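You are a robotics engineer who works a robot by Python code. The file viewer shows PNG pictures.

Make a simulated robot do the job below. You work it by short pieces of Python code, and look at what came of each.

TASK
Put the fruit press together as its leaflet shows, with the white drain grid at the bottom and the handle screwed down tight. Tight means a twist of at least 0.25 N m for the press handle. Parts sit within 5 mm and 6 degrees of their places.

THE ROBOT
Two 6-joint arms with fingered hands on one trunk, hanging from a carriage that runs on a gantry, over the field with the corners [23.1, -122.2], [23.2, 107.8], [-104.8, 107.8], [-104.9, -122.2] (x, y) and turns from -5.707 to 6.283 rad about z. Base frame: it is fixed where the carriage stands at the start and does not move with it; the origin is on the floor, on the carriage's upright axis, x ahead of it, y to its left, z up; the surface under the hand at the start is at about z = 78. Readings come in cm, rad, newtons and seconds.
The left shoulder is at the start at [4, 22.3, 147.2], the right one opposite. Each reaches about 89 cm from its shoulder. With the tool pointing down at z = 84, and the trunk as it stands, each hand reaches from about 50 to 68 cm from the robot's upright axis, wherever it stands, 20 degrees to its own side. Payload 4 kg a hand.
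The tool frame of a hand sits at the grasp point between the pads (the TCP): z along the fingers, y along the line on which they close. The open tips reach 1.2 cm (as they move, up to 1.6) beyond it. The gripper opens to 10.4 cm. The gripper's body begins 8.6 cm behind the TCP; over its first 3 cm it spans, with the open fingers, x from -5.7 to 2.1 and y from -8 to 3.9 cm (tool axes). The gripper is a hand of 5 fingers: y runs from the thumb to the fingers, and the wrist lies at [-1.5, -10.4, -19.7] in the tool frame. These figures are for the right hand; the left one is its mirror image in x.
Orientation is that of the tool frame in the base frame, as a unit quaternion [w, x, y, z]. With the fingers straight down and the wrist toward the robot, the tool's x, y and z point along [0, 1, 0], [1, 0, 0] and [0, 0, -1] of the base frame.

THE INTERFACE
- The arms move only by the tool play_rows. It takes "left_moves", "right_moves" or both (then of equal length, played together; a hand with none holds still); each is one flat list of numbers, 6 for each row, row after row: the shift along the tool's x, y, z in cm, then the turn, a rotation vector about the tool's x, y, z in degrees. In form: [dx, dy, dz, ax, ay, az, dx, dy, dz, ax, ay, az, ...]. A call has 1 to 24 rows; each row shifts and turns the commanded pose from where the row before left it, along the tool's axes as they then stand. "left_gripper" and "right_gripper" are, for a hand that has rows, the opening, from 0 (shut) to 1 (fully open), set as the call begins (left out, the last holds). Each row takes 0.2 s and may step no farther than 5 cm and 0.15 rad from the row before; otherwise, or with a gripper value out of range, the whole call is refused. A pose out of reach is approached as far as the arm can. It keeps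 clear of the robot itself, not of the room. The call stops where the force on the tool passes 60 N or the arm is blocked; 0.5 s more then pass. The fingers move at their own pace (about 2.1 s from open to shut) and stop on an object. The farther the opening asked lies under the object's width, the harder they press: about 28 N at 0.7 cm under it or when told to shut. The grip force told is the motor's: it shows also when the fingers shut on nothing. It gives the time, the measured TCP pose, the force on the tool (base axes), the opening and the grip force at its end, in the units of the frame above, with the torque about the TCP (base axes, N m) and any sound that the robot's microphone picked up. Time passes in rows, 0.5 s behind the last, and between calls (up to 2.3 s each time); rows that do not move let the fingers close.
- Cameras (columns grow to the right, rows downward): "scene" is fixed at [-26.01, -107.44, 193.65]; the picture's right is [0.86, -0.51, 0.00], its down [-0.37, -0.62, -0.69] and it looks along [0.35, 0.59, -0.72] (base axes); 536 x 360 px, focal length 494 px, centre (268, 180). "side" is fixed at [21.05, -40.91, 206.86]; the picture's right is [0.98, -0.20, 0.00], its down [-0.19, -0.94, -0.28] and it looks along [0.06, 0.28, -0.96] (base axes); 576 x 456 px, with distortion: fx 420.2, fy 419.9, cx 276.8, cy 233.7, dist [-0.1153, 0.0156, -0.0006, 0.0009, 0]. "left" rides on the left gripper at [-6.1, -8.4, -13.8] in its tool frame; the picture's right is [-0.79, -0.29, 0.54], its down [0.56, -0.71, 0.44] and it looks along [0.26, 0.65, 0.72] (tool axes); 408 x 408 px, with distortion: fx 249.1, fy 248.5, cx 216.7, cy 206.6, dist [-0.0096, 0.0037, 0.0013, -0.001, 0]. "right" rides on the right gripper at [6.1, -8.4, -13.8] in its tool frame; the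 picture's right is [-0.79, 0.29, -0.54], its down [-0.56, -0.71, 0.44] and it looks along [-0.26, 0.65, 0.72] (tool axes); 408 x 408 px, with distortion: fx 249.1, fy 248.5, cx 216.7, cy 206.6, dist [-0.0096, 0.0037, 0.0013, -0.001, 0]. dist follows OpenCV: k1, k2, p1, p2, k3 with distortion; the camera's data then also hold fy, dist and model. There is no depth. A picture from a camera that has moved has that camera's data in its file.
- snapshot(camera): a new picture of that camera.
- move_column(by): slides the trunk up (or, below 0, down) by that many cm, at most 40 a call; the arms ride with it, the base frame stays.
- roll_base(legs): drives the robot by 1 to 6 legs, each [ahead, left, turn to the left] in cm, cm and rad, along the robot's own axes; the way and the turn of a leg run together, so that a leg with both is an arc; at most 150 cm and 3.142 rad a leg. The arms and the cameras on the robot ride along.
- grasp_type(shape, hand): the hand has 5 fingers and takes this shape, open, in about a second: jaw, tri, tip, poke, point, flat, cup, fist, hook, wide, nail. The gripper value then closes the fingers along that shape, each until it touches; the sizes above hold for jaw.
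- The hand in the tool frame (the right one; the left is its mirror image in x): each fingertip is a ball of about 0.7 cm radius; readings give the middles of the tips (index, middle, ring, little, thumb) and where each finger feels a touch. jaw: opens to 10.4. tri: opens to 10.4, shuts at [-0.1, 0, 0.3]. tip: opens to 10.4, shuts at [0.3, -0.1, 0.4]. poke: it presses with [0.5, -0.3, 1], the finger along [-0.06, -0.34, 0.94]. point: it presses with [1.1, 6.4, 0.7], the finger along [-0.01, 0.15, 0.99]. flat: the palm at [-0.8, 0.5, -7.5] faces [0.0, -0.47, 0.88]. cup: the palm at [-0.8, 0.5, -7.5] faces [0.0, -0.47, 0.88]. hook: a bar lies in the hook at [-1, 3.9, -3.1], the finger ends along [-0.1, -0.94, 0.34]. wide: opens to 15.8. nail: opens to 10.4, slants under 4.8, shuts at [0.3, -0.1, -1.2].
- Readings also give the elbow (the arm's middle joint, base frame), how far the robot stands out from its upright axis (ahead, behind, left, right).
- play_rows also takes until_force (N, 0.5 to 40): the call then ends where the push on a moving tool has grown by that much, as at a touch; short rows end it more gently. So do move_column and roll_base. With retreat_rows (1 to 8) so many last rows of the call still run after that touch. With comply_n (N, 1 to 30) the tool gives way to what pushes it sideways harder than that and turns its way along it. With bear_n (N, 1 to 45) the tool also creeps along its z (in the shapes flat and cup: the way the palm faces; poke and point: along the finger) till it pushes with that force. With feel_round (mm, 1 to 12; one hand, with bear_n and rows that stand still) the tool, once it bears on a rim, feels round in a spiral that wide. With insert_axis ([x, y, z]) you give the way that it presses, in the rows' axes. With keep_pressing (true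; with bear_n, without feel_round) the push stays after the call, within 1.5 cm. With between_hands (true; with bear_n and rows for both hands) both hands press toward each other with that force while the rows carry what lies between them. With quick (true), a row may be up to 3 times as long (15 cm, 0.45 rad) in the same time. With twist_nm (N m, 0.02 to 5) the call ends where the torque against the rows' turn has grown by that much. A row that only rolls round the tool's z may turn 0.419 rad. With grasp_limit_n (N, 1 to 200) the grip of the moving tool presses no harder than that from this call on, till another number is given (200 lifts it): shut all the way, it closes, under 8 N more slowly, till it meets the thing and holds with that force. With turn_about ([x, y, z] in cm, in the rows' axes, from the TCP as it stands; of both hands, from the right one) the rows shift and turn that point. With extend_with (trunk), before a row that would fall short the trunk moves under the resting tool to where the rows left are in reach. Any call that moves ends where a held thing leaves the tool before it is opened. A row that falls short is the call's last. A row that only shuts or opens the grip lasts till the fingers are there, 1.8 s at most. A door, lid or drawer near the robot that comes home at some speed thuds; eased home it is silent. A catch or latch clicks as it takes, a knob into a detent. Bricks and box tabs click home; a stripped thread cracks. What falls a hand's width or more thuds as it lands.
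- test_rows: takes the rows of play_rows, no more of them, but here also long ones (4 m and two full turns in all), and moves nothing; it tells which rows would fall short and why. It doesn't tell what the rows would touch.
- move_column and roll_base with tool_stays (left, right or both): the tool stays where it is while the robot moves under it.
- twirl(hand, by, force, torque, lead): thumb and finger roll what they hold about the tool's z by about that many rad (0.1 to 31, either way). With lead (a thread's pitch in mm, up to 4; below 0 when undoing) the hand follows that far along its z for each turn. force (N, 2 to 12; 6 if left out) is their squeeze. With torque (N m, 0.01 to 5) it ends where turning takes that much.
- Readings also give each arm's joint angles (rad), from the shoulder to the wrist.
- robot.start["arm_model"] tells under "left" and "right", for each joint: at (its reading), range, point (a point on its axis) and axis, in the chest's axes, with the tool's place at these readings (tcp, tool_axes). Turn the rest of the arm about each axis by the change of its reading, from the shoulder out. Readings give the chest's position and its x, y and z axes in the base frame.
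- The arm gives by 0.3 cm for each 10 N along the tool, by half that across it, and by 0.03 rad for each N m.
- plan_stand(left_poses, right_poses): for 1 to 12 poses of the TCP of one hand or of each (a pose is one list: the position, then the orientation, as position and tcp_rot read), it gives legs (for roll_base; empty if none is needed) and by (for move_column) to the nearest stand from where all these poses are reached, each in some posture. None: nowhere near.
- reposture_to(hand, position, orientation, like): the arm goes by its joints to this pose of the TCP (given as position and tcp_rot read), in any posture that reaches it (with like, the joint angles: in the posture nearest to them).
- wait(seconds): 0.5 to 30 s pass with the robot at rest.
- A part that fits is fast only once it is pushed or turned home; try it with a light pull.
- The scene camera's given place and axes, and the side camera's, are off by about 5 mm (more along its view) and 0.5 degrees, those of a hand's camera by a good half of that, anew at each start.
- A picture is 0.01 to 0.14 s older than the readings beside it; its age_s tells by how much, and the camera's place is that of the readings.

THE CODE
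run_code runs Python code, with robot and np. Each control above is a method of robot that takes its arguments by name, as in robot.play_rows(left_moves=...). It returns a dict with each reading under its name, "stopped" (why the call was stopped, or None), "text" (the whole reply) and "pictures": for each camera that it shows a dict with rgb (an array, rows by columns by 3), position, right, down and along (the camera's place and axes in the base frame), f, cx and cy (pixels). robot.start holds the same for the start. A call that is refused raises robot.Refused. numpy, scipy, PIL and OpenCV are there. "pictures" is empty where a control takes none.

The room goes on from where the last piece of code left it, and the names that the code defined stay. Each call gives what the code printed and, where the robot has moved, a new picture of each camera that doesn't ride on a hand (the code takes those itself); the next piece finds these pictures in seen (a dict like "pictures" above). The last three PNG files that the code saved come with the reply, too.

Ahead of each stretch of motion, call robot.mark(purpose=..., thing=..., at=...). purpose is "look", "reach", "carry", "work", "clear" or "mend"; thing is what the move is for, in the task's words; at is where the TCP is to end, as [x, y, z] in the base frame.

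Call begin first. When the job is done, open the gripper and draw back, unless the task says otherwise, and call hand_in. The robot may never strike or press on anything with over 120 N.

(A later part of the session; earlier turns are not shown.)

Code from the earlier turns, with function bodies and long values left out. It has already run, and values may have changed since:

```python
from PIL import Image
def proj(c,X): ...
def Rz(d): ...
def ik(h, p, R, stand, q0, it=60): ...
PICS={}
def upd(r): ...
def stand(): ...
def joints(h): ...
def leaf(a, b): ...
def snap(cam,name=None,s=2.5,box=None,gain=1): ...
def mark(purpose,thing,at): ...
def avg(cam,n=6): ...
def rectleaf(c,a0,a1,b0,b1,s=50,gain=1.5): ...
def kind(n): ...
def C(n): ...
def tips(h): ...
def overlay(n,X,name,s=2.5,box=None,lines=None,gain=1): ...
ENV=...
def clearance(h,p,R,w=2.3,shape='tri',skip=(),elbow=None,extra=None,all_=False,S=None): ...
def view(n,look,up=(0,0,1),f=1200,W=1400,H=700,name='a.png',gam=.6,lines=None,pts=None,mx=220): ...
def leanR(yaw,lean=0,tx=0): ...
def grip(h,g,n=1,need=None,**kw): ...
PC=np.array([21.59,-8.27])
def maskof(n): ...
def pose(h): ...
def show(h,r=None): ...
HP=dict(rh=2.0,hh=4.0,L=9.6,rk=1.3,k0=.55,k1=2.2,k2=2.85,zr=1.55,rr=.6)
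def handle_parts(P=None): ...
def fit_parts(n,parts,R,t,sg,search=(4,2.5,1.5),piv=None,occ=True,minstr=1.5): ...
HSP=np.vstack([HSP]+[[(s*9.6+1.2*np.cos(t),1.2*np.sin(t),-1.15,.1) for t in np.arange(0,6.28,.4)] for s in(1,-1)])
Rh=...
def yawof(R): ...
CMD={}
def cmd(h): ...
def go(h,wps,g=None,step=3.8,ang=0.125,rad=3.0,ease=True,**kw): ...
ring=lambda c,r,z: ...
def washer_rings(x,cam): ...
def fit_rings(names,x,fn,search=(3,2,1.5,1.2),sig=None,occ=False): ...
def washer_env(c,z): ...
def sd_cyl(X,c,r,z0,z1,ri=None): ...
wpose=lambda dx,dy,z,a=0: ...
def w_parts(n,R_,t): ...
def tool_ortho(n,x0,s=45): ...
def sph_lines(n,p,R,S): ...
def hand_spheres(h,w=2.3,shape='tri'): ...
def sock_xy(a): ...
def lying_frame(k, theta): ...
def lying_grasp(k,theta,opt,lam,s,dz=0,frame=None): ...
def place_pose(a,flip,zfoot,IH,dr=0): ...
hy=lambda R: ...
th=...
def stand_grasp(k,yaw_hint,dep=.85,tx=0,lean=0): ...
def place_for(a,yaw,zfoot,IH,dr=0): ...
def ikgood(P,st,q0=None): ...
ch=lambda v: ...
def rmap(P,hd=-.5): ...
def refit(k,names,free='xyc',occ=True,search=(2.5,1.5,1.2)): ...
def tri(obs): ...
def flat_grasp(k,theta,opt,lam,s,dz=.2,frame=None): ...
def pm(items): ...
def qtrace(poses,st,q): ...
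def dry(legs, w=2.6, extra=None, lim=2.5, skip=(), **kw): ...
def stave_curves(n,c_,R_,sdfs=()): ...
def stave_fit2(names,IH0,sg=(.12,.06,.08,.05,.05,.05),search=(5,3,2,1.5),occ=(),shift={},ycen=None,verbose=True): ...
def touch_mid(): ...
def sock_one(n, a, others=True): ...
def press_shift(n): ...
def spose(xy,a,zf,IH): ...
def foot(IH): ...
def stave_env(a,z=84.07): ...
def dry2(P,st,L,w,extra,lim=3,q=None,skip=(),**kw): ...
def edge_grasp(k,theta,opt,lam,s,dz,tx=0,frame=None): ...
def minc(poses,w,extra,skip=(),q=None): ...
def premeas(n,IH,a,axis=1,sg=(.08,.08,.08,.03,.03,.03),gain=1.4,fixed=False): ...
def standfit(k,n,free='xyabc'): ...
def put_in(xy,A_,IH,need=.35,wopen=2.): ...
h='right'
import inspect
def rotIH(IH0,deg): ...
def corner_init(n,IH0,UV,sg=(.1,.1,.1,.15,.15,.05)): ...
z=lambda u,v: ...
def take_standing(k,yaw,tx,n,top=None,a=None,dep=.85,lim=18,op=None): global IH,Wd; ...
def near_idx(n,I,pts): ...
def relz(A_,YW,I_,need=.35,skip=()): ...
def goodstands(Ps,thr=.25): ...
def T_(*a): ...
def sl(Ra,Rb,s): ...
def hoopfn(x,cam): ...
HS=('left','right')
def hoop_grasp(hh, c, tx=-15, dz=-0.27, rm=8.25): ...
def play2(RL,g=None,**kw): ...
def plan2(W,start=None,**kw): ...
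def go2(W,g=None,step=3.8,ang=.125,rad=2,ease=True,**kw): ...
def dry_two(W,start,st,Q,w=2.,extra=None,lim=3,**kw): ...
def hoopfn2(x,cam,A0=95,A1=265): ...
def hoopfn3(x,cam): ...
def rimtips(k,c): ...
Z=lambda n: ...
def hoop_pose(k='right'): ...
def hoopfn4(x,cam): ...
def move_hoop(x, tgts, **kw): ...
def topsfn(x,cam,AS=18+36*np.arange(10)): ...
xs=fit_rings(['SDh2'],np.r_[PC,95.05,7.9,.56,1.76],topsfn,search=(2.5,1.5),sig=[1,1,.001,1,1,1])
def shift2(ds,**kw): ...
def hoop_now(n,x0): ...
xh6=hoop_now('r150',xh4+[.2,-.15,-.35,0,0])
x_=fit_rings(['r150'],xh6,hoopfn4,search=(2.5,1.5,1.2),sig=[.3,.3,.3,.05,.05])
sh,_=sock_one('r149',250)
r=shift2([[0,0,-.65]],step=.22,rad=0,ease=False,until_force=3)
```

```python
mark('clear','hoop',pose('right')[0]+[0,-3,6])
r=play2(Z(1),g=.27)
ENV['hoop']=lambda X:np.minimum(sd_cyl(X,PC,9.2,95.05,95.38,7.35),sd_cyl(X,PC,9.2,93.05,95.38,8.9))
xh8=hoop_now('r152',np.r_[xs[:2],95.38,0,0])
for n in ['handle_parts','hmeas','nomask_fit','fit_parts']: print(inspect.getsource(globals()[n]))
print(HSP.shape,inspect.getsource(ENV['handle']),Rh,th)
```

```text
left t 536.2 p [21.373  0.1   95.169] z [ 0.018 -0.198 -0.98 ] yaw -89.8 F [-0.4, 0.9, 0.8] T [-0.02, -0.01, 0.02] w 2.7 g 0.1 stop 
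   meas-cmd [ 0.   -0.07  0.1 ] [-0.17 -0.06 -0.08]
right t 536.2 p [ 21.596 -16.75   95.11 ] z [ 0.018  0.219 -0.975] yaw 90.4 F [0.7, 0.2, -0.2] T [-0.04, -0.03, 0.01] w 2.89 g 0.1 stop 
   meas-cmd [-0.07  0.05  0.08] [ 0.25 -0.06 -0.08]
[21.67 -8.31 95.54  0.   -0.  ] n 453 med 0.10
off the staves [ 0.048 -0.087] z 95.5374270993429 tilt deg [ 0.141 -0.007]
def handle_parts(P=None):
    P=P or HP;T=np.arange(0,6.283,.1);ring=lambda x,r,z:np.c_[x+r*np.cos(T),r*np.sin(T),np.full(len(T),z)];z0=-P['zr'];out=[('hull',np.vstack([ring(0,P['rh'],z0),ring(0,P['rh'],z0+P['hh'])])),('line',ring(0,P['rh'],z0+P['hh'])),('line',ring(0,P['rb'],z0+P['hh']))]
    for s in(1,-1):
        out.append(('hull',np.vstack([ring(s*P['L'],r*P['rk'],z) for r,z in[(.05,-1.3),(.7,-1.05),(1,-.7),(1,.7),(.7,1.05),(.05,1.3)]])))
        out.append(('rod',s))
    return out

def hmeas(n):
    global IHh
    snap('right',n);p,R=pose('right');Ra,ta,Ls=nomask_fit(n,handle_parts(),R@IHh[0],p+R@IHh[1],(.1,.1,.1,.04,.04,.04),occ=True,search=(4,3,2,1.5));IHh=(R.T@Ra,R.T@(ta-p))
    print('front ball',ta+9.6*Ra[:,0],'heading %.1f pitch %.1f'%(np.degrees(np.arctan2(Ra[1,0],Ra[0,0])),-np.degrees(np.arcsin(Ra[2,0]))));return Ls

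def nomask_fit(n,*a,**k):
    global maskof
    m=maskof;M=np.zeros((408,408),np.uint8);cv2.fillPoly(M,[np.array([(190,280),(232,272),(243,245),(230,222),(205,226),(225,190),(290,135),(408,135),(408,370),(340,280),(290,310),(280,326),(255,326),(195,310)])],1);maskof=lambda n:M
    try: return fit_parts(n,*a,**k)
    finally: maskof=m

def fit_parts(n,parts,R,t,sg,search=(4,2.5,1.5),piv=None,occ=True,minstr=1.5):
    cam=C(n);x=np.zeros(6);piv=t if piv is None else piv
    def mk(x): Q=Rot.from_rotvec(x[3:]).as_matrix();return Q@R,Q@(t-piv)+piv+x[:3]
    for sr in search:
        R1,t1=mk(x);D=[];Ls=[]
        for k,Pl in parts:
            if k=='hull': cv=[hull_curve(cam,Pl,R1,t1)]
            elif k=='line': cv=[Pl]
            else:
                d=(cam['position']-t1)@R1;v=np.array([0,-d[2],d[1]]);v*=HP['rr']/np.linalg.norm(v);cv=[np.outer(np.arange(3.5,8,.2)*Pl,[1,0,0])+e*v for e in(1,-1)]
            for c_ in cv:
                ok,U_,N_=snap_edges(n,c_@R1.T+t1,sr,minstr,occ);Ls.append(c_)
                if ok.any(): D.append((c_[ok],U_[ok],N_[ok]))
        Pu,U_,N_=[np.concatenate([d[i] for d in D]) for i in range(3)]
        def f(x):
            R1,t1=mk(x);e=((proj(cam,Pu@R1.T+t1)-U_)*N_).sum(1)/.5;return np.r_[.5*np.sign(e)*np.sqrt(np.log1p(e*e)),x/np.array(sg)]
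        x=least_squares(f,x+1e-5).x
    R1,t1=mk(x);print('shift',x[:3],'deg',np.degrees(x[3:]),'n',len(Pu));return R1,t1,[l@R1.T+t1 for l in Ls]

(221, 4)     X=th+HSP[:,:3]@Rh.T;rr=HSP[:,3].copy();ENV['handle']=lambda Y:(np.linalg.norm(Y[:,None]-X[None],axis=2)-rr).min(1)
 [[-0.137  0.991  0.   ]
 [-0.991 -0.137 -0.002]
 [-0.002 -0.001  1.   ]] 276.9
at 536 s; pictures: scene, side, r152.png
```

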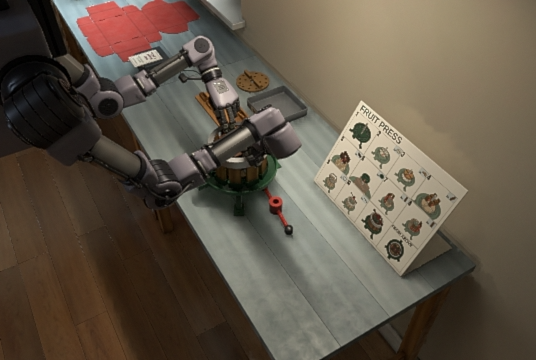

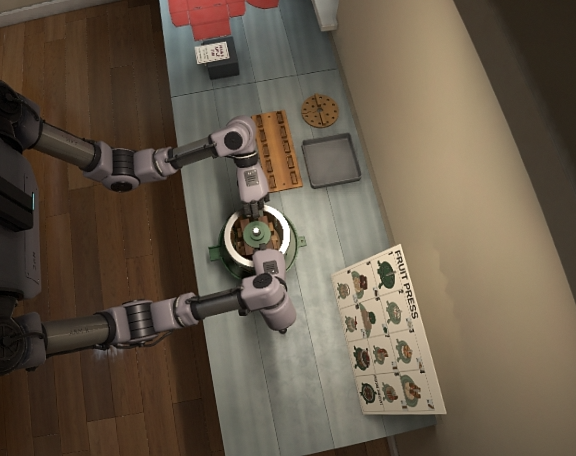

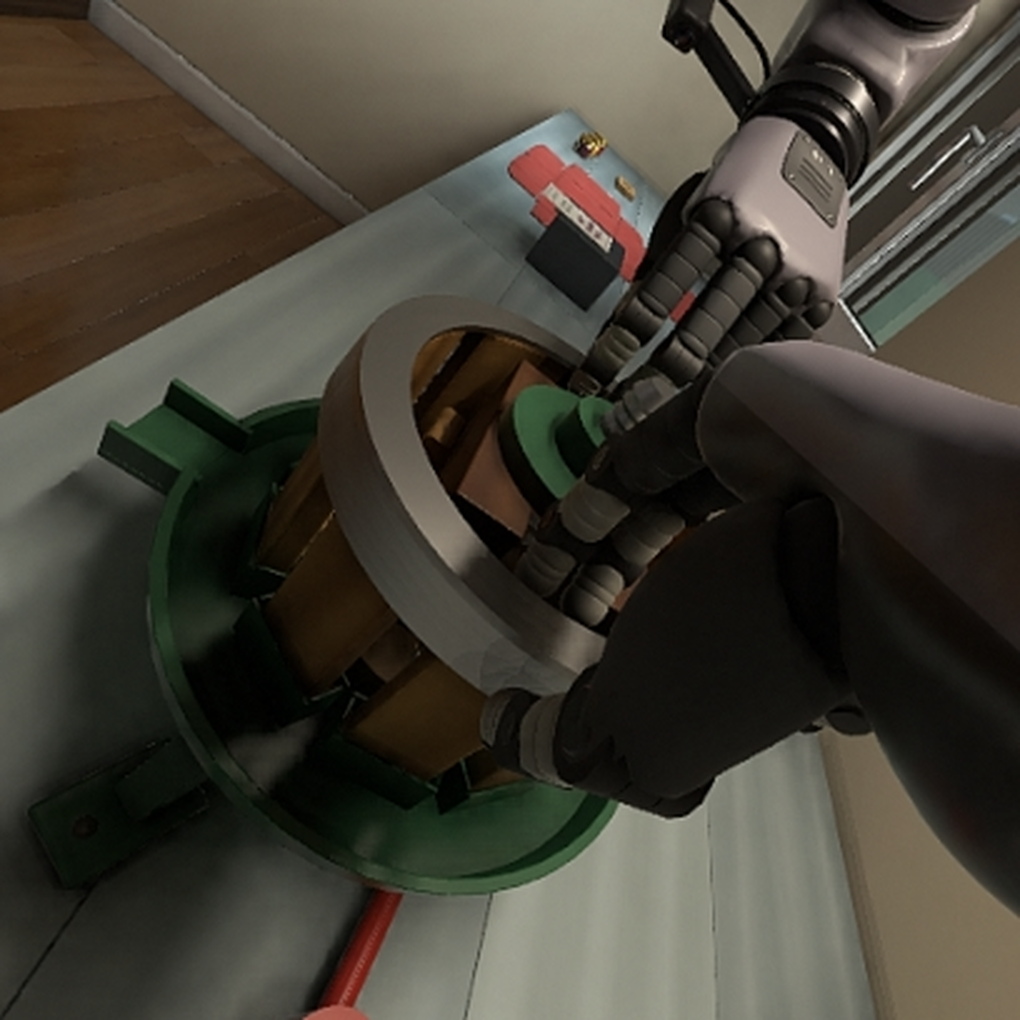

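```python
print(HP)
tH=np.array([25.16,-24.68,78.1+1.55]);RH=Rz(-97.85)
for n in ['r121','r122','r126','r140','r143']:
    R1,t1,Ls=fit_parts(n,handle_parts(),RH,tH,(.3,.3,.05,.005,.005,.03),search=(4,2.5,1.5),occ=True);print(n,t1,yawof(R1))
v1=view('r120',np.r_[PC,98.5],f=3500,W=700,H=700,name=None,gam=.8);v2=view('r119',np.r_[PC,98.5],f=3500,W=700,H=700,name=None,gam=.8)
I=Image.new('RGB',(1400,700));I.paste(v1['img'],(0,0));I.paste(v2['img'],(700,0));I.save('a.png')
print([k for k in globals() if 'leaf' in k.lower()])
```

```text
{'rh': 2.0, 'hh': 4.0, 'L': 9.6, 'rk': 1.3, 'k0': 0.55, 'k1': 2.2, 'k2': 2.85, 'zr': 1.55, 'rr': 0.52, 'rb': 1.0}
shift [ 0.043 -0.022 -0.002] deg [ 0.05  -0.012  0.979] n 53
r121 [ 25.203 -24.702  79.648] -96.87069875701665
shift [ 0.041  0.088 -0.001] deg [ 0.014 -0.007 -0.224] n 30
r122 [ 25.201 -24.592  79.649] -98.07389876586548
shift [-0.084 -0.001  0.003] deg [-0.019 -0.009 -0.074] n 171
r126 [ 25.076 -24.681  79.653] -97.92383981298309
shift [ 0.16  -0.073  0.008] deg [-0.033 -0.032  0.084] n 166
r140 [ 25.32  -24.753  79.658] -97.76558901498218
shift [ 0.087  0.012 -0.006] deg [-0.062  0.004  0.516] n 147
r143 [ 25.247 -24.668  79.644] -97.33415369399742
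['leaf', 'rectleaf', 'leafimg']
at 536 s; pictures: a.png
```

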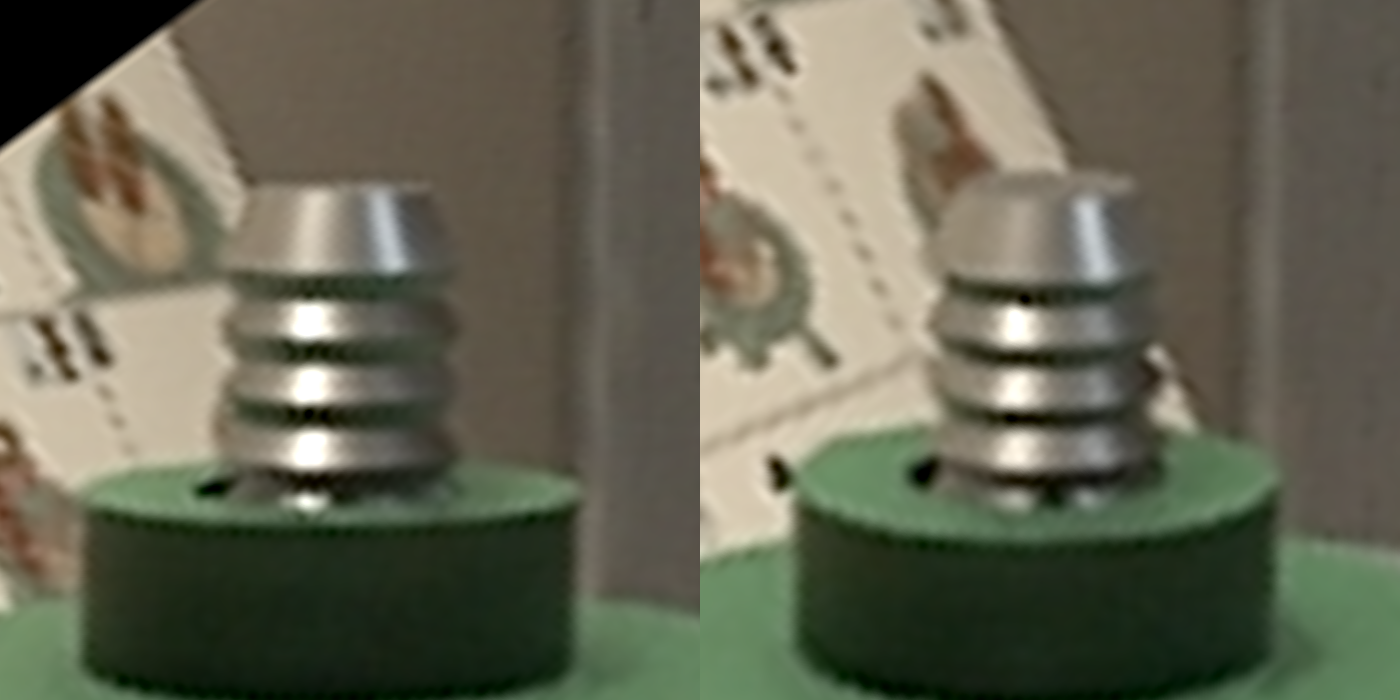

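```python
o=[]
for n in PICS:
    if kind(n) in('right','left') and 'rgb' in PICS[n]:
        try:
            c=C(n);X_=leaf(.38,.17);Y=X_-c['position'];u=proj(c,X_[None])[0]
            if Y@np.array(c['along'])>0 and 15<u[0]<393 and 15<u[1]<393:
                M=maskof(n)
                if M is None or M[int(u[1]),int(u[0])]==0: o.append((round(float(np.linalg.norm(Y)/abs(Y@np.array([.892,0,-.451])/np.linalg.norm(Y))**.5)),n))
        except Exception as e: pass
o=sorted(o);print(o[:12])
ims=[rectleaf(C(n),.0,1,0,.33,s=40,gain=1.4) for _,n in o[:3]]
Image.fromarray(np.vstack(ims).astype(np.uint8)).save('a.png')
Image.fromarray(np.hstack([rectleaf(C('l6'),.5,1,0,.33,s=45,gain=1.6),rectleaf(C('r147'),.75,1,0,.33,s=45,gain=1.8)]).astype(np.uint8)).save('b.png')
```

```text
[(29, 'r23'), (32, 'r49'), (32, 'r50'), (32, 'r52'), (33, 'r12'), (34, 'r51'), (41, 'r6a'), (42, 'r4'), (42, 'r5'), (43, 'r6'), (45, 'r11'), (46, 'r2')]
at 536 s; pictures: a.png, b.png
```

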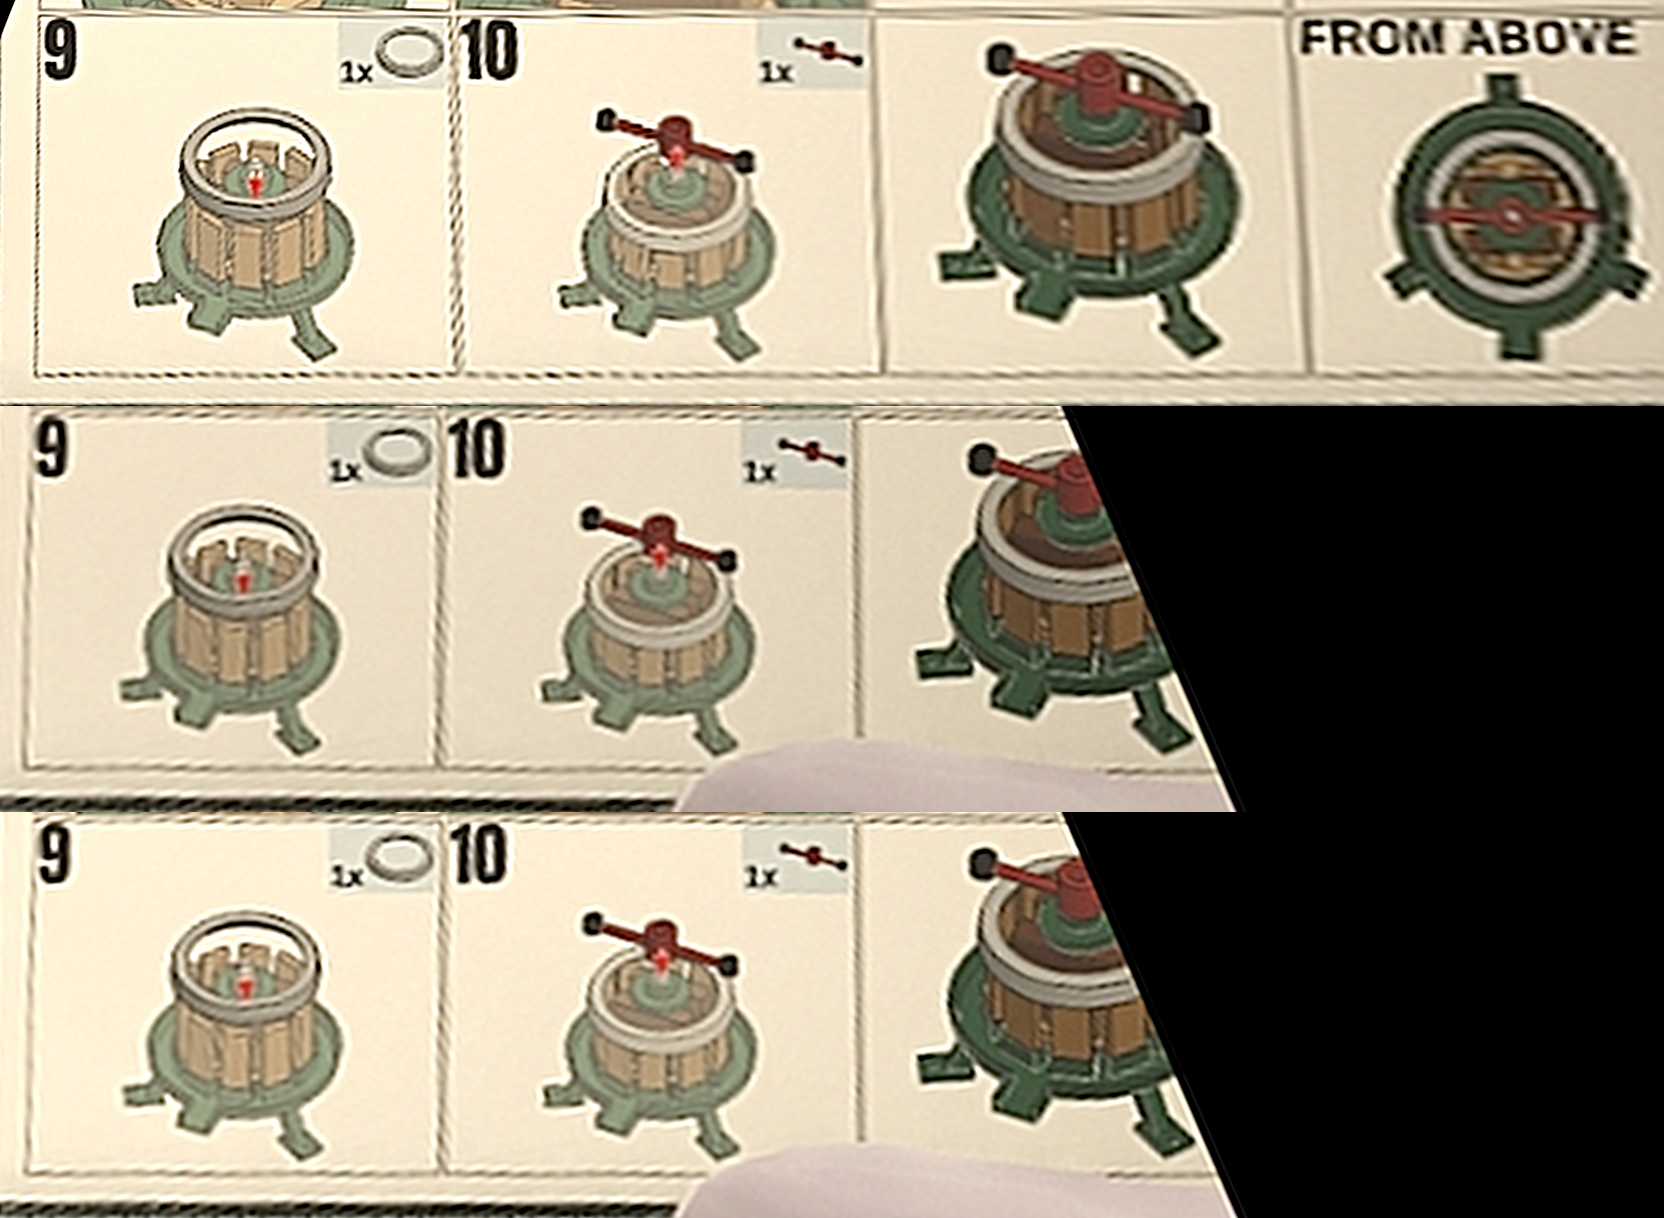

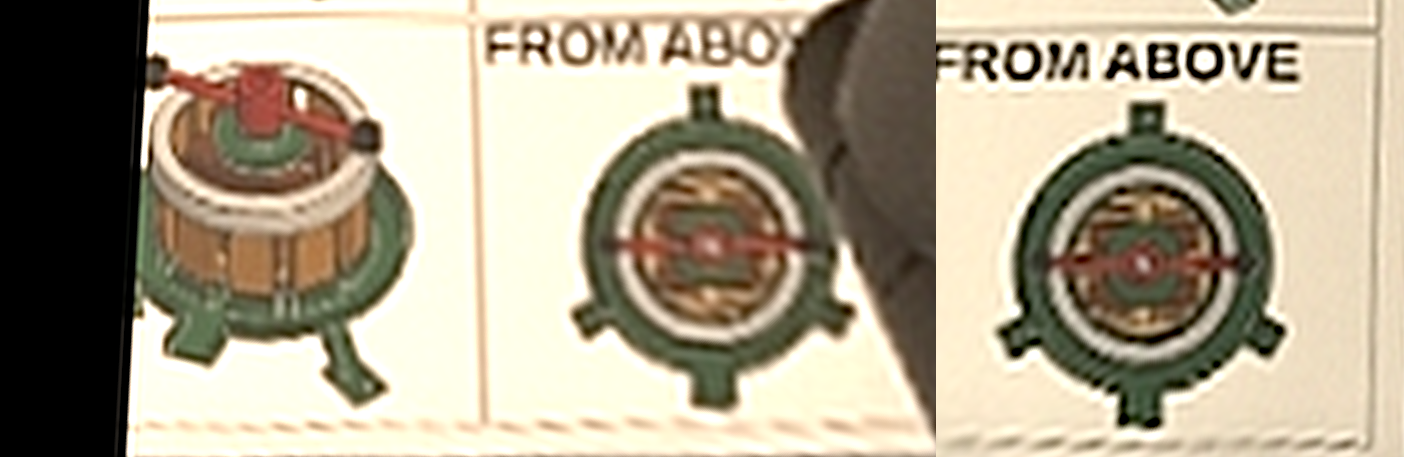

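```python
tH=np.array([25.2,-24.68,78.07+1.55]);RH=Rz(-97.7)
def set_handle(t,R):
    X_=t+HSP[:,:3]@R.T;r_=HSP[:,3].copy();ENV['handle']=lambda Y:(np.linalg.norm(Y[:,None]-X_[None],axis=2)-r_).min(1)
set_handle(tH,RH)
def hub_grasp(t,yaw,up=1.45,tx=0):
    R=leanR(yaw,0,tx);return np.array(t)+[0,0,up]-R@[-.1,-.05,.35],R
for yaw in (-8,10,20,30,40,50):
    g=hub_grasp(tH,yaw);print(yaw,clearance(h,*g,w=5.6,all_=3),clearance(h,*g,w=3.8,all_=.6))
tT=np.r_[PC,99.8+1.55]
def stroke(st,z=0):
    out=[]
    for sgn in(1,-1):
        q=ikgood(hub_grasp(tT+[0,0,z],0),st)[1]
        if q is None: return None
        lim=0
        for y in np.arange(0,200,5)*sgn:
            q,e,m,el=ik(h,*hub_grasp(tT+[0,0,z],y),st,q)
            if e>.05 or m<.1 or q[3]<.5 or q[1]<-.15 or q[1]>1.3 or q[5]>-.25: break
            lim=y
        out.append(int(lim))
    return out
for zc in (141,148,154):
    print('chest',zc)
    for y in (10,17,24,31,38):
        print(y,[(x,stroke((x,y,zc,0))) for x in(-40,-34,-28,-22,-16)])
```

```text
-8 {'table': (2.11, 0), 'tray': (2.48, 22), 'rim': (2.19, 23), 'handle': (0.66, 20), 'DW': (2.02, 39), 's270': (0.54, 39), 's234': (-0.55, 39), 'hoop': (-1.15, 39)} {'handle': (-0.21, 20), 's270': (0.54, 39), 's234': (-0.55, 39), 'hoop': (-1.15, 39)}
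10 {'table': (2.11, 0), 'handle': (0.66, 20), 's234': (2.69, 39), 'hoop': (2.11, 39)} {'handle': (-0.22, 20)}
20 {'table': (2.11, 0), 'tray': (2.77, 2), 'rim': (2.51, 3), 'handle': (0.64, 20)} {'handle': (-0.26, 20)}
30 {'table': (2.11, 0), 'tray': (1.83, 2), 'rim': (1.77, 3), 'handle': (0.64, 20)} {'handle': (-0.25, 20)}
40 {'table': (2.11, 0), 'tray': (0.93, 2), 'rim': (0.91, 2), 'handle': (0.66, 20)} {'handle': (-0.23, 20)}
50 {'table': (2.11, 0), 'tray': (0.11, 2), 'rim': (0.07, 2), 'handle': (0.41, 0)} {'tray': (0.31, 2), 'rim': (0.29, 2), 'handle': (-0.27, 20)}
chest 141
10 [(-40, [0, 0]), (-34, [0, 0]), (-28, [0, 0]), (-22, None), (-16, None)]
17 [(-40, [105, -20]), (-34, [80, -15]), (-28, [80, -5]), (-22, [80, 0]), (-16, [10, 0])]
24 [(-40, [95, -115]), (-34, [85, -100]), (-28, [85, -90]), (-22, [90, -60]), (-16, [105, -50])]
31 [(-40, [80, -115]), (-34, [85, -105]), (-28, [85, -90]), (-22, [95, -85]), (-16, [0, -80])]
38 [(-40, [60, -110]), (-34, [90, -115]), (-28, [85, -95]), (-22, [95, -85]), (-16, None)]
chest 148
10 [(-40, [0, 0]), (-34, [0, 0]), (-28, [0, 0]), (-22, [0, 0]), (-16, None)]
17 [(-40, [90, -25]), (-34, [100, -20]), (-28, [90, -10]), (-22, [90, -5]), (-16, [95, 0])]
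24 [(-40, [80, -100]), (-34, [105, -125]), (-28, [95, -110]), (-22, [95, -75]), (-16, [105, -55])]
31 [(-40, [65, -100]), (-34, [100, -135]), (-28, [95, -110]), (-22, [100, -105]), (-16, [105, -100])]
38 [(-40, [45, -95]), (-34, [75, -130]), (-28, [95, -120]), (-22, [95, -105]), (-16, [105, -100])]
chest 154
10 [(-40, [0, 0]), (-34, [0, 0]), (-28, [0, 0]), (-22, [0, 0]), (-16, [0, 0])]
17 [(-40, [75, -35]), (-34, [110, -25]), (-28, [105, -15]), (-22, [100, -10]), (-16, [100, -5])]
24 [(-40, [65, -85]), (-34, [100, -120]), (-28, [110, -130]), (-22, [105, -120]), (-16, [105, -70])]
31 [(-40, [50, -85]), (-34, [80, -120]), (-28, [125, -140]), (-22, [105, -120]), (-16, [110, -115])]
38 [(-40, [30, -75]), (-34, [60, -110]), (-28, [90, -145]), (-22, [105, -130]), (-16, [110, -120])]
at 536 s; pictures: none, as the robot has not moved
```

```python
gH=hub_grasp(tH,20)
for s in [(-28,24),(-26,24),(-24,24),(-22,26),(-26,26),(-24,27),(-28,22)]:
    S_=(*s,141.1,0);print(s,round(float(ikgood(gH,S_)[0]),2),round(float(ikgood((gH[0]+[0,-7,0],gH[1]),S_)[0]),2),round(float(ikgood(hub_grasp(tH+[0,-7,24],50),S_)[0]),2),stroke(S_),stroke(S_,1.))
st=stand();pr,Rr=cmd('right');pl,Rl=cmd('left')
W1={'right':[(pr+[0,.1,3.5],Rr),(np.r_[24,-22,100.],leanR(60,0,-8)),(gH[0]+[0,-1,13],leanR(30,0,-2)),(gH[0]+[0,0,6],gH[1])],'left':[(pl+[0,-.1,3.5],Rl),(pl+[0,4,7],leanR(-75,0,-10)),(np.r_[st[0]+45,st[1]+35,102],leanR(-30,0,-4))]}
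E1_,Q1=dry_two(W1,{k:cmd(k) for k in HS},st,{k:joints(k) for k in HS},w=2.9,step=2)
```

```text
(-28, 24) 0.39 -1.0 0.43 [85, -90] [85, -90]
(-26, 24) 0.53 -1.0 0.47 [85, -80] [85, -75]
(-24, 24) 0.64 0.22 0.42 [90, -65] [90, -65]
(-22, 26) 0.65 0.2 0.35 [95, -85] [90, -85]
(-26, 26) 0.43 -1.0 0.44 [85, -90] [85, -85]
(-24, 27) 0.5 -1.0 0.43 [90, -90] [90, -85]
(-28, 22) 0.49 -1.0 0.45 [85, -45] [80, -45]
left 17 clear {'spindle': (2.12, 'sph6', 'row0'), 'DE': (1.0, 'sph4', 'row0'), 'DW': (0.85, 'sph0', 'row0'), 'washer': (1.06, 'sph5', 'row0'), 's54': (1.69, 'sph4', 'row0'), 's126': (1.55, 'sph0', 'row0'), 's90': (0.81, 'sph0', 'row0'), 'hoop': (0.44, 'sph20', 'row0')}
   e 0.00 m 0.20 [-0.13  -0.062  0.     1.527  0.805 -1.808 -1.31 ] [ 0.391  0.748  0.     2.109  0.91  -1.127 -0.157]
right 17 clear {'spindle': (2.32, 'sph6', 'row0'), 'DE': (0.83, 'sph4', 'row0'), 'DW': (0.96, 'sph0', 'row0'), 'washer': (1.08, 'sph5', 'row0'), 's270': (0.65, 'sph0', 'row0'), 's306': (1.4, 'sph4', 'row0'), 's234': (1.67, 'sph0', 'row0'), 'hoop': (0.44, 'sph4', 'row0')}
   e 0.01 m 0.19 [ 0.21  -0.208  0.     1.448  0.023 -1.794 -1.342] [ 0.415 -0.089  0.     1.74   0.773 -1.053 -0.382]
at 536 s; pictures: none, as the robot has not moved
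```

```python
SP=(-22.5,26)
print(ikgood((gH[0]+[-.9,-6.3,.7],gH[1]),(*SP,141.1,0)))
W1['right'][-1]=(gH[0]+[0,0,7],gH[1])
E1_,Q1=dry_two(W1,{k:cmd(k) for k in HS},st,{k:joints(k) for k in HS},w=2.9,lim=.5)
q=Q1['right'];mc=9
for s in np.linspace(0,1,15):
    S_=(st[0]+(SP[0]-st[0])*s,st[1]+(SP[1]-st[1])*s,st[2],st[3]);q,e,m,el=ik(h,*E1_['right'],S_,q);mc=min(mc,clearance(h,*E1_['right'],w=5.6,elbow=el)[0])
print(q,e,m,mc)
off=np.r_[SP[0]-st[0],SP[1]-st[1],0];el=ik('left',*E1_['left'],st,Q1['left'])[3]
print(min(clearance('left',E1_['left'][0]+off*s,E1_['left'][1],3.,elbow=el+off*s) for s in np.linspace(0,1,30)))
mark('reach','handle',gH[0])
go2(W1,step=3.6)
snap('right','r153')
```

```text
(np.float64(0.37323316130638245), array([ 0.317,  0.659,  0.   ,  0.823,  1.238, -0.891, -1.082]))
left 13 clear {}
   e 0.00 m 0.20 [-0.13  -0.062  0.     1.542  0.807 -1.811 -1.298] [ 0.39   0.748  0.     2.109  0.91  -1.127 -0.157]
right 13 clear {}
   e 0.00 m 0.19 [ 0.21  -0.213  0.     1.479  0.017 -1.783 -1.319] [ 0.414 -0.088  0.     1.74   0.773 -1.084 -0.38 ]
[ 0.09   0.676  0.     1.375  1.023 -0.948 -0.601] 0.0011769295953846647 1.0589004298744467 3.5289909702885325
(15.95587141321009, 'box')
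n 13 err 0.00 margin 0.19 maxstep 0.12 min|q5| 1.13 elbow 1.54 q [-0.13   0.748  0.     2.109  0.88  -1.127 -0.157]
n 13 err 0.00 margin 0.19 maxstep 0.11 min|q5| 1.08 elbow 1.48 q [ 0.21  -0.213  0.     1.479  0.017 -1.084 -0.38 ]
Traceback (most recent call last):
  File "code328", line 12, in <module>
    go2(W1,step=3.6)
    ~~~^^^^^^^^^^^^^
  File "code307", line 30, in go2
    return play2(RL,g,**kw)
  File "code307", line 12, in play2
    if t.count('every row is in reach')<1 or 'short' in t: raise Exception(t)
                                                           ^^^^^^^^^^^^^^^^^^
Exception: right hand would fall short: row 12, 13 (row 12: the arm would meet the robot's body; short by 0.9 cm and 0.017 rad; another posture of the arm reaches the last pose; with extend_with the robot looks for a place from which the rows are in reach)
left fingertips at the last pose, as now bent (base frame): [[17.4, 24.0, 101.8], [18.3, 25.5, 101.8], [16.3, 28.5, 107.6], [16.9, 30.0, 108.3], [14.0, 26.8, 101.6]]
right fingertips at the last pose, as now bent (base frame): [[27.0, -23.2, 88.0], [27.6, -24.8, 88.0], [25.5, -27.3, 94.0], [25.8, -28.8, 94.6], [23.2, -25.3, 88.1]]
at 536 s; pictures: scene, side
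```

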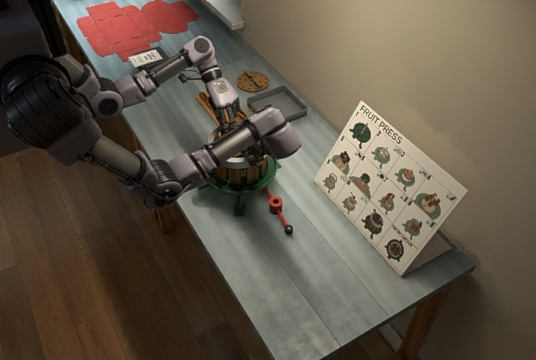

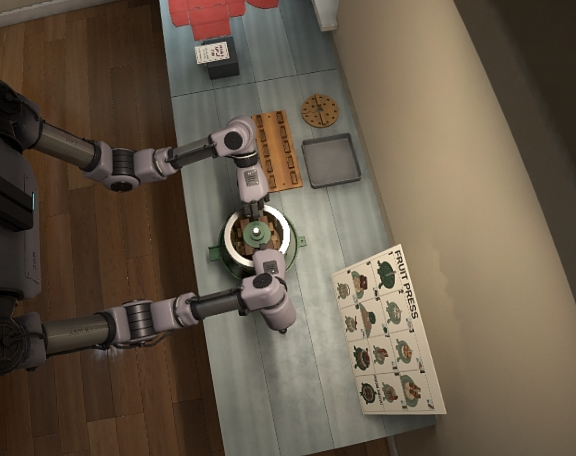

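```python
W1['right']=[(pr+[0,.1,3.5],Rr),(np.r_[23.5,-21,100.],leanR(75,0,-10)),(np.r_[25,-26,96.],leanR(55,0,-6))]
E1_,Q1=dry_two(W1,{k:cmd(k) for k in HS},st,{k:joints(k) for k in HS},w=2.9,lim=1.5,step=3.6)
q=Q1['right'];mc=9
for s in np.linspace(0,1,15):
    S_=(st[0]+(SP[0]-st[0])*s,st[1]+(SP[1]-st[1])*s,st[2],st[3]);q,e,m,el=ik(h,*E1_['right'],S_,q);mc=min(mc,clearance(h,*E1_['right'],w=3,elbow=el)[0])
print(q,e,m,mc)
go2(W1,step=3.6)
snap('right','r153');PICS['SDh5']=avg('side',8)
```

```text
left 11 clear {'s90': (1.45, 'sph20', 'row0'), 'hoop': (0.7, 'sph20', 'row0')}
   e 0.00 m 0.20 [-0.13  -0.063  0.     1.549  0.808 -1.806 -1.291] [ 0.391  0.748  0.     2.109  0.91  -1.127 -0.157]
right 11 clear {'DE': (1.01, 'sph4', 'row0'), 'DW': (1.12, 'sph0', 'row0'), 'washer': (1.26, 'sph5', 'row0'), 's270': (0.83, 'sph0', 'row0'), 'hoop': (0.51, 'sph20', 'row0')}
   e 0.00 m 0.21 [ 0.31  -0.118  0.     1.48   0.596 -1.8   -1.336] [ 0.416 -0.003  0.     1.653  0.775 -1.482 -0.876]
[ 0.313  0.822  0.     1.179  1.491 -1.383 -1.308] 0.002695865641569937 0.6244118878225591 5.4875332557914795
n 11 err 0.00 margin 0.20 maxstep 0.14 min|q5| 1.13 elbow 1.55 q [-0.13   0.748  0.     2.109  0.88  -1.127 -0.157]
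n 11 err 0.00 margin 0.21 maxstep 0.07 min|q5| 1.48 elbow 1.48 q [ 0.31  -0.003  0.     1.64   0.596 -1.482 -0.876]
left t 538.8 p [ 16.027  25.655 102.14 ] z [ 0.055 -0.038 -0.998] yaw -30.2 F [-0.2, 0.3, 0.3] T [0.01, 0.01, 0.01] w 2.71 g 0.1 stop 
   meas-cmd [0.25 0.   0.14] [-0.2   0.29 -0.17]
right t 538.8 p [ 25.065 -25.968  95.974] z [ 0.054  0.087 -0.995] yaw 54.8 F [-0.2, -0.9, 0.1] T [0.0, -0.02, -0.02] w 2.89 g 0.1 stop 
   meas-cmd [ 0.06  0.03 -0.03] [ 0.07  0.35 -0.13]
at 539 s; pictures: scene, side, r153.png
```

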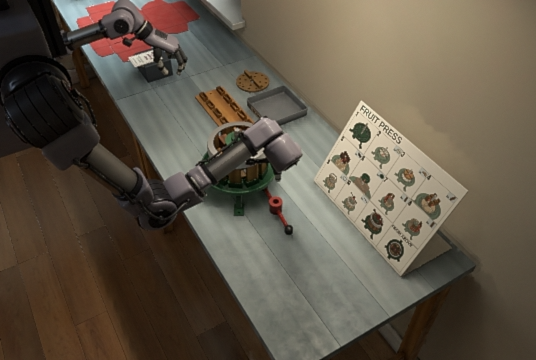

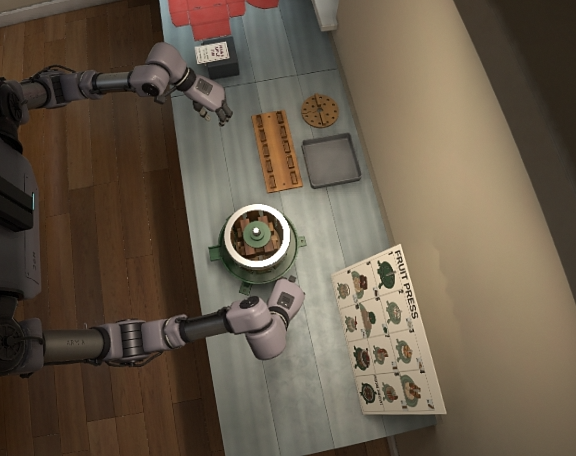

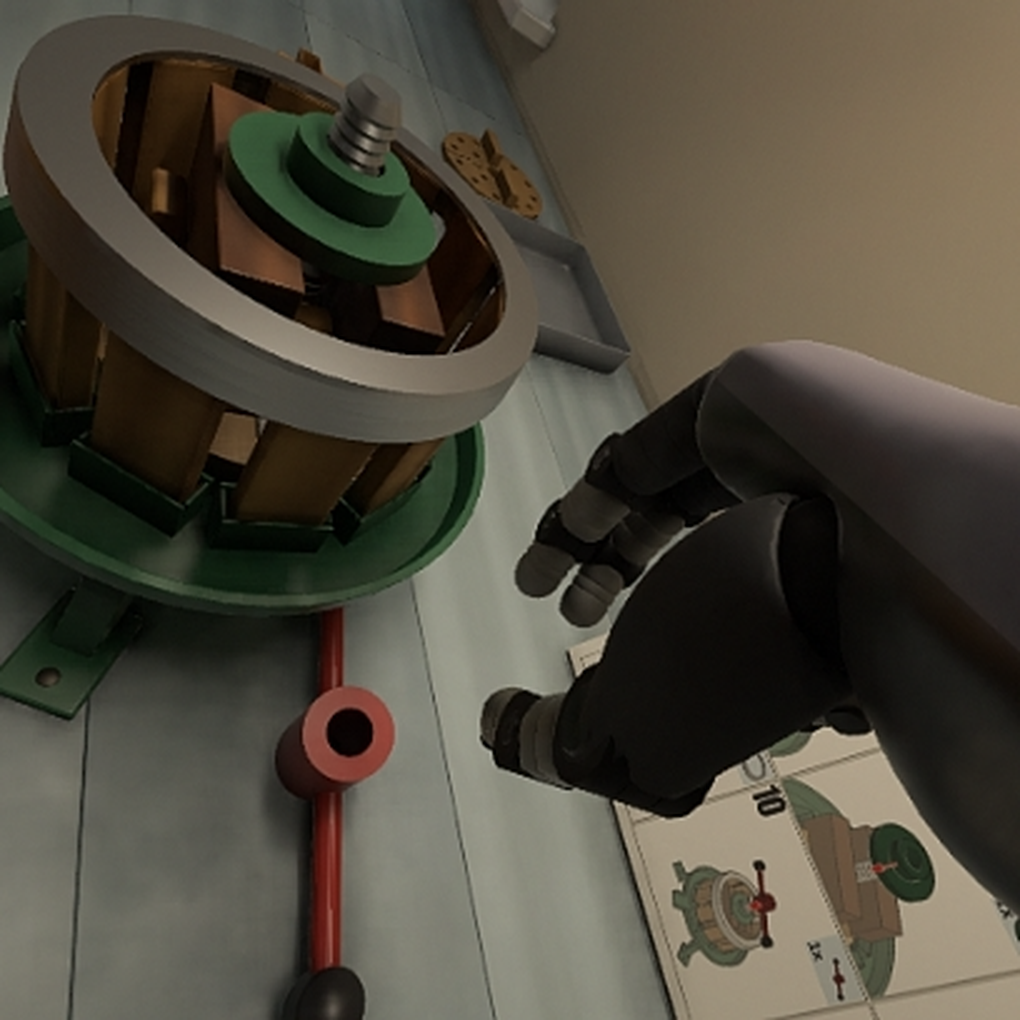

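```python
st=stand();d=Rz(st[3])[:2,:2].T@[SP[0]-st[0],SP[1]-st[1]]
r=upd(robot.roll_base(legs=[[float(d[0]),float(d[1]),0.]],tool_stays='right'));CMD.clear();print(stand(),r['stopped']);show('right');show('left')
pre=(gH[0]+[0,0,3.6],gH[1])
L1=[(gH[0]+[0,-.5,8],leanR(30,0,-1)),pre]
dry([L1,[gH]],w=5.8,lim=2.5)
go(h,L1,g=.56,rad=2,step=3)
snap('right','r154')
R1,t1,Ls=fit_parts('r154',handle_parts(),RH,tH,(.3,.3,.05,.005,.005,.03),search=(4,2.5,1.5),occ=True);print(t1,yawof(R1))
overlay('r154',None,'a.png',2.5,None,Ls,1.5)
```

```text
(-22.42, 25.99, 141.17, -0.7448776576893544) None
right t 546.7 p [ 25.015 -26.205  95.855] z [ 0.057  0.084 -0.995] yaw 54.5 F [-0.2, 0.1, 0.1] T [0.0, -0.04, 0.0] w 2.88 g 0.1 stop 
left t 546.7 p [ 23.136  60.808 102.018] z [ 0.055 -0.037 -0.998] yaw -30.5 F [0.2, -1.0, -0.1] T [-0.05, -0.02, 0.0] w 2.71 g 0.0 stop 
7 rows clear {'handle': (2.28, 'sph20', 'row6')}
   e 0.00 margin 0.68 q1 0.61..0.80 q3 1.19..1.30 q5 -1.33..-0.91 dj 0.12
1 rows clear {'table': (2.11, 'sph0', 'row0'), 'handle': (0.74, 'sph20', 'row0')}
   e 0.01 margin 0.96 q1 0.56..0.56 q3 1.07..1.07 q5 -0.86..-0.86 dj 0.00
n 7 err 0.00 margin 0.68 maxstep 0.12 min|q5| 0.91 elbow 1.19 q [ 0.143  0.611  0.     1.237  1.02  -0.912 -0.718]
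right t 548.5 p [ 25.169 -24.415  85.091] z [-0.001  0.005 -1.   ] yaw 20.0 F [0.4, -0.6, 0.6] T [0.02, -0.03, 0.03] w 5.67 g 0.2 stop 
   meas-cmd [-0.04  0.15  0.07] [0.3  0.08 0.04]
shift [ 0.038  0.086 -0.008] deg [ 0.39  -0.009 -0.137] n 283
[ 25.238 -24.594  79.612] -97.8367735105323
at 549 s; pictures: scene, side, r154.png, a.png
```

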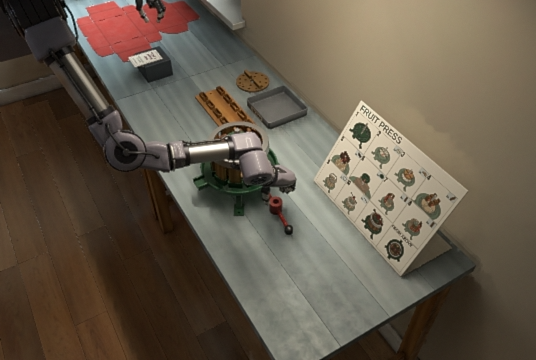

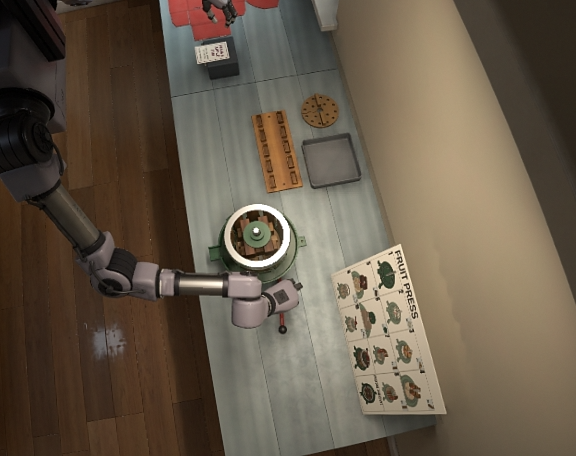

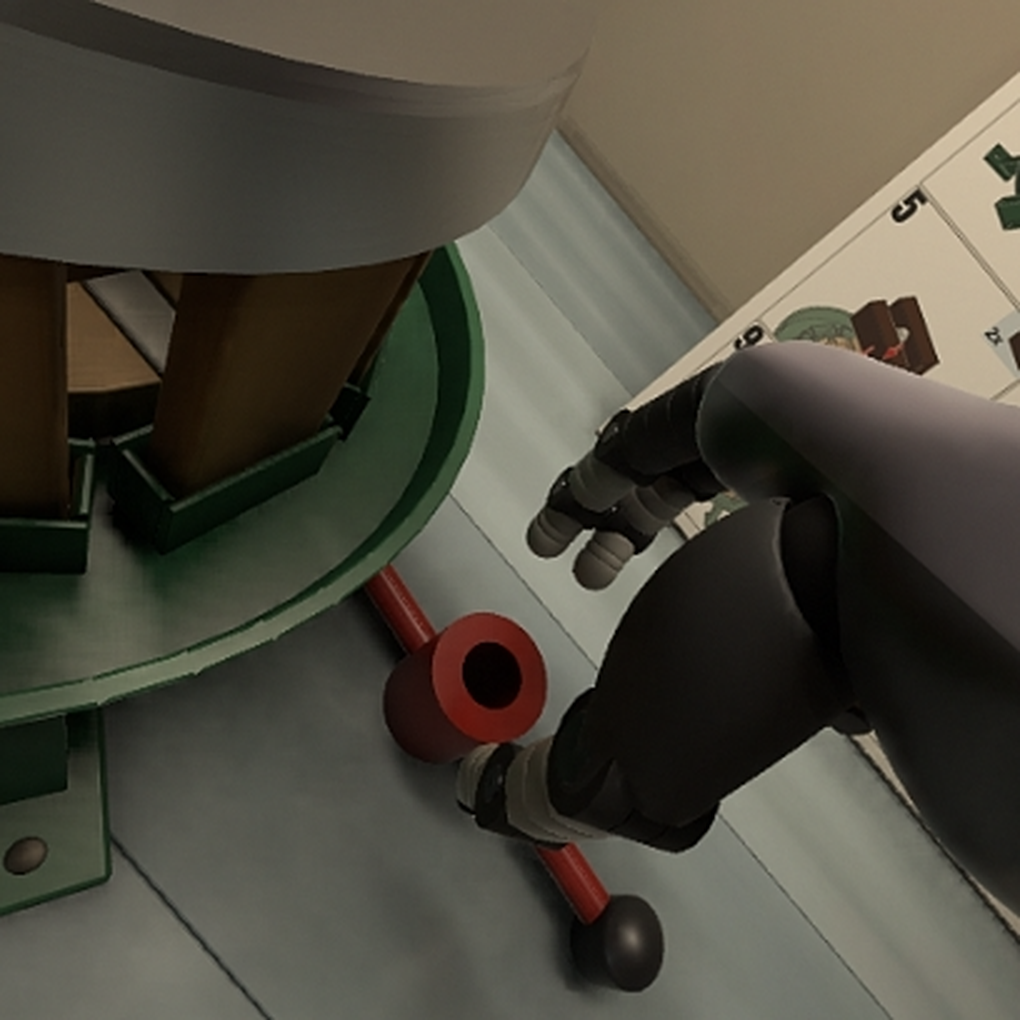

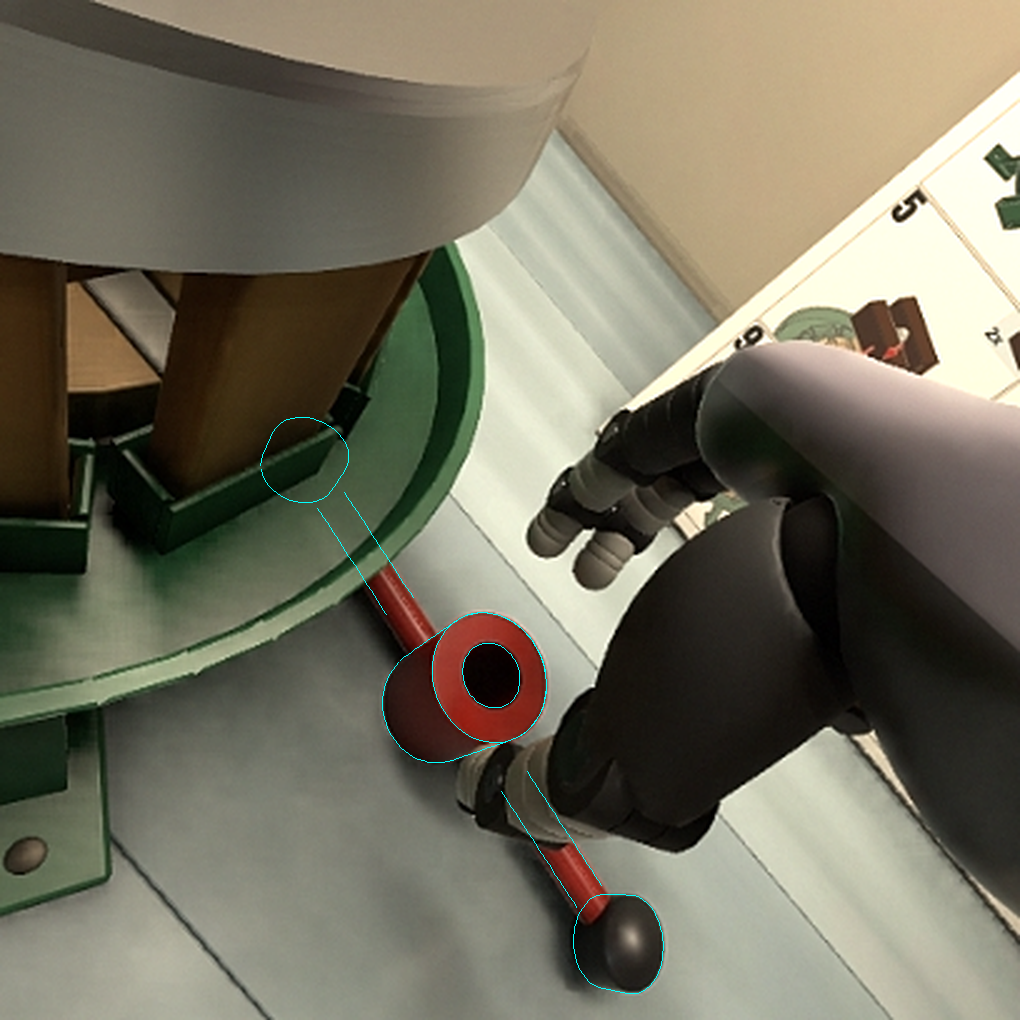

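```python
tH=np.array([25.22,-24.66,79.61]);RH=Rz(-97.8);set_handle(tH,RH)
gH=hub_grasp(tH,20,up=1.35)
r=go(h,[(gH[0]+[0,0,1.8],gH[1]),gH],step=1.2,rad=1,until_force=4)
print(((tips(h)[[0,1,4]]-tH)@Rz(20)).round(2).tolist())
if not r['stopped']:
    r=grip(h,0,3,need=15,grasp_limit_n=24);print(((tips(h)[[0,1,4]]-tH)@Rz(20)).round(2).tolist())
    p,R=pose(h);IHh=(R.T@RH,R.T@(tH-p));ENV.pop('handle')
    snap('right','r155')
    R1,t1,Ls=fit_parts('r155',handle_parts(),RH,tH,(.2,.2,.05,.02,.02,.03),search=(4,2.5,1.5),occ=True);print(t1,yawof(R1),R1[:,2])
    overlay('r155',None,'a.png',2.5,None,Ls,1.5)
```

```text
n 5 err 0.00 margin 0.96 maxstep 0.05 min|q5| 0.86 elbow 1.06 q [ 0.212  0.557  0.     1.06   1.046 -0.861 -0.86 ]
right t 550.5 p [ 25.043 -24.64   81.408] z [-0.001  0.002 -1.   ] yaw 20.1 F [1.0, -0.4, 0.8] T [-0.02, 0.01, 0.02] w 5.67 g 0.1 stop 
   meas-cmd [-0.19 -0.09  0.1 ] [0.09 0.05 0.14]
[[3.46, 1.03, 1.45], [3.5, -0.95, 1.46], [-3.84, 0.05, 1.53]]
right t 552.4 p [ 25.073 -24.597  81.399] z [-0.001  0.002 -1.   ] yaw 20.1 F [0.8, 1.6, 0.2] T [0.01, 0.0, -0.09] w 3.02 g 24.0 stop 
    right_touch: [[0.64, 1.79, 0.4], [-0.89, 1.83, 0.42], -, -, [-0.12, -2.05, 0.24]]
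   meas-cmd [-0.1  -0.02  0.06] [0.07 0.02 0.04]
[[2.15, 0.84, 1.34], [2.03, -0.86, 1.35], [-2.63, 0.1, 1.55]]
shift [-0.056 -0.1    0.04 ] deg [-0.12   0.294  0.347] n 182
[ 25.164 -24.76   79.65 ] -97.45255353408189 [0.005 0.002 1.   ]
at 552 s; pictures: scene, side, r155.png, a.png
```

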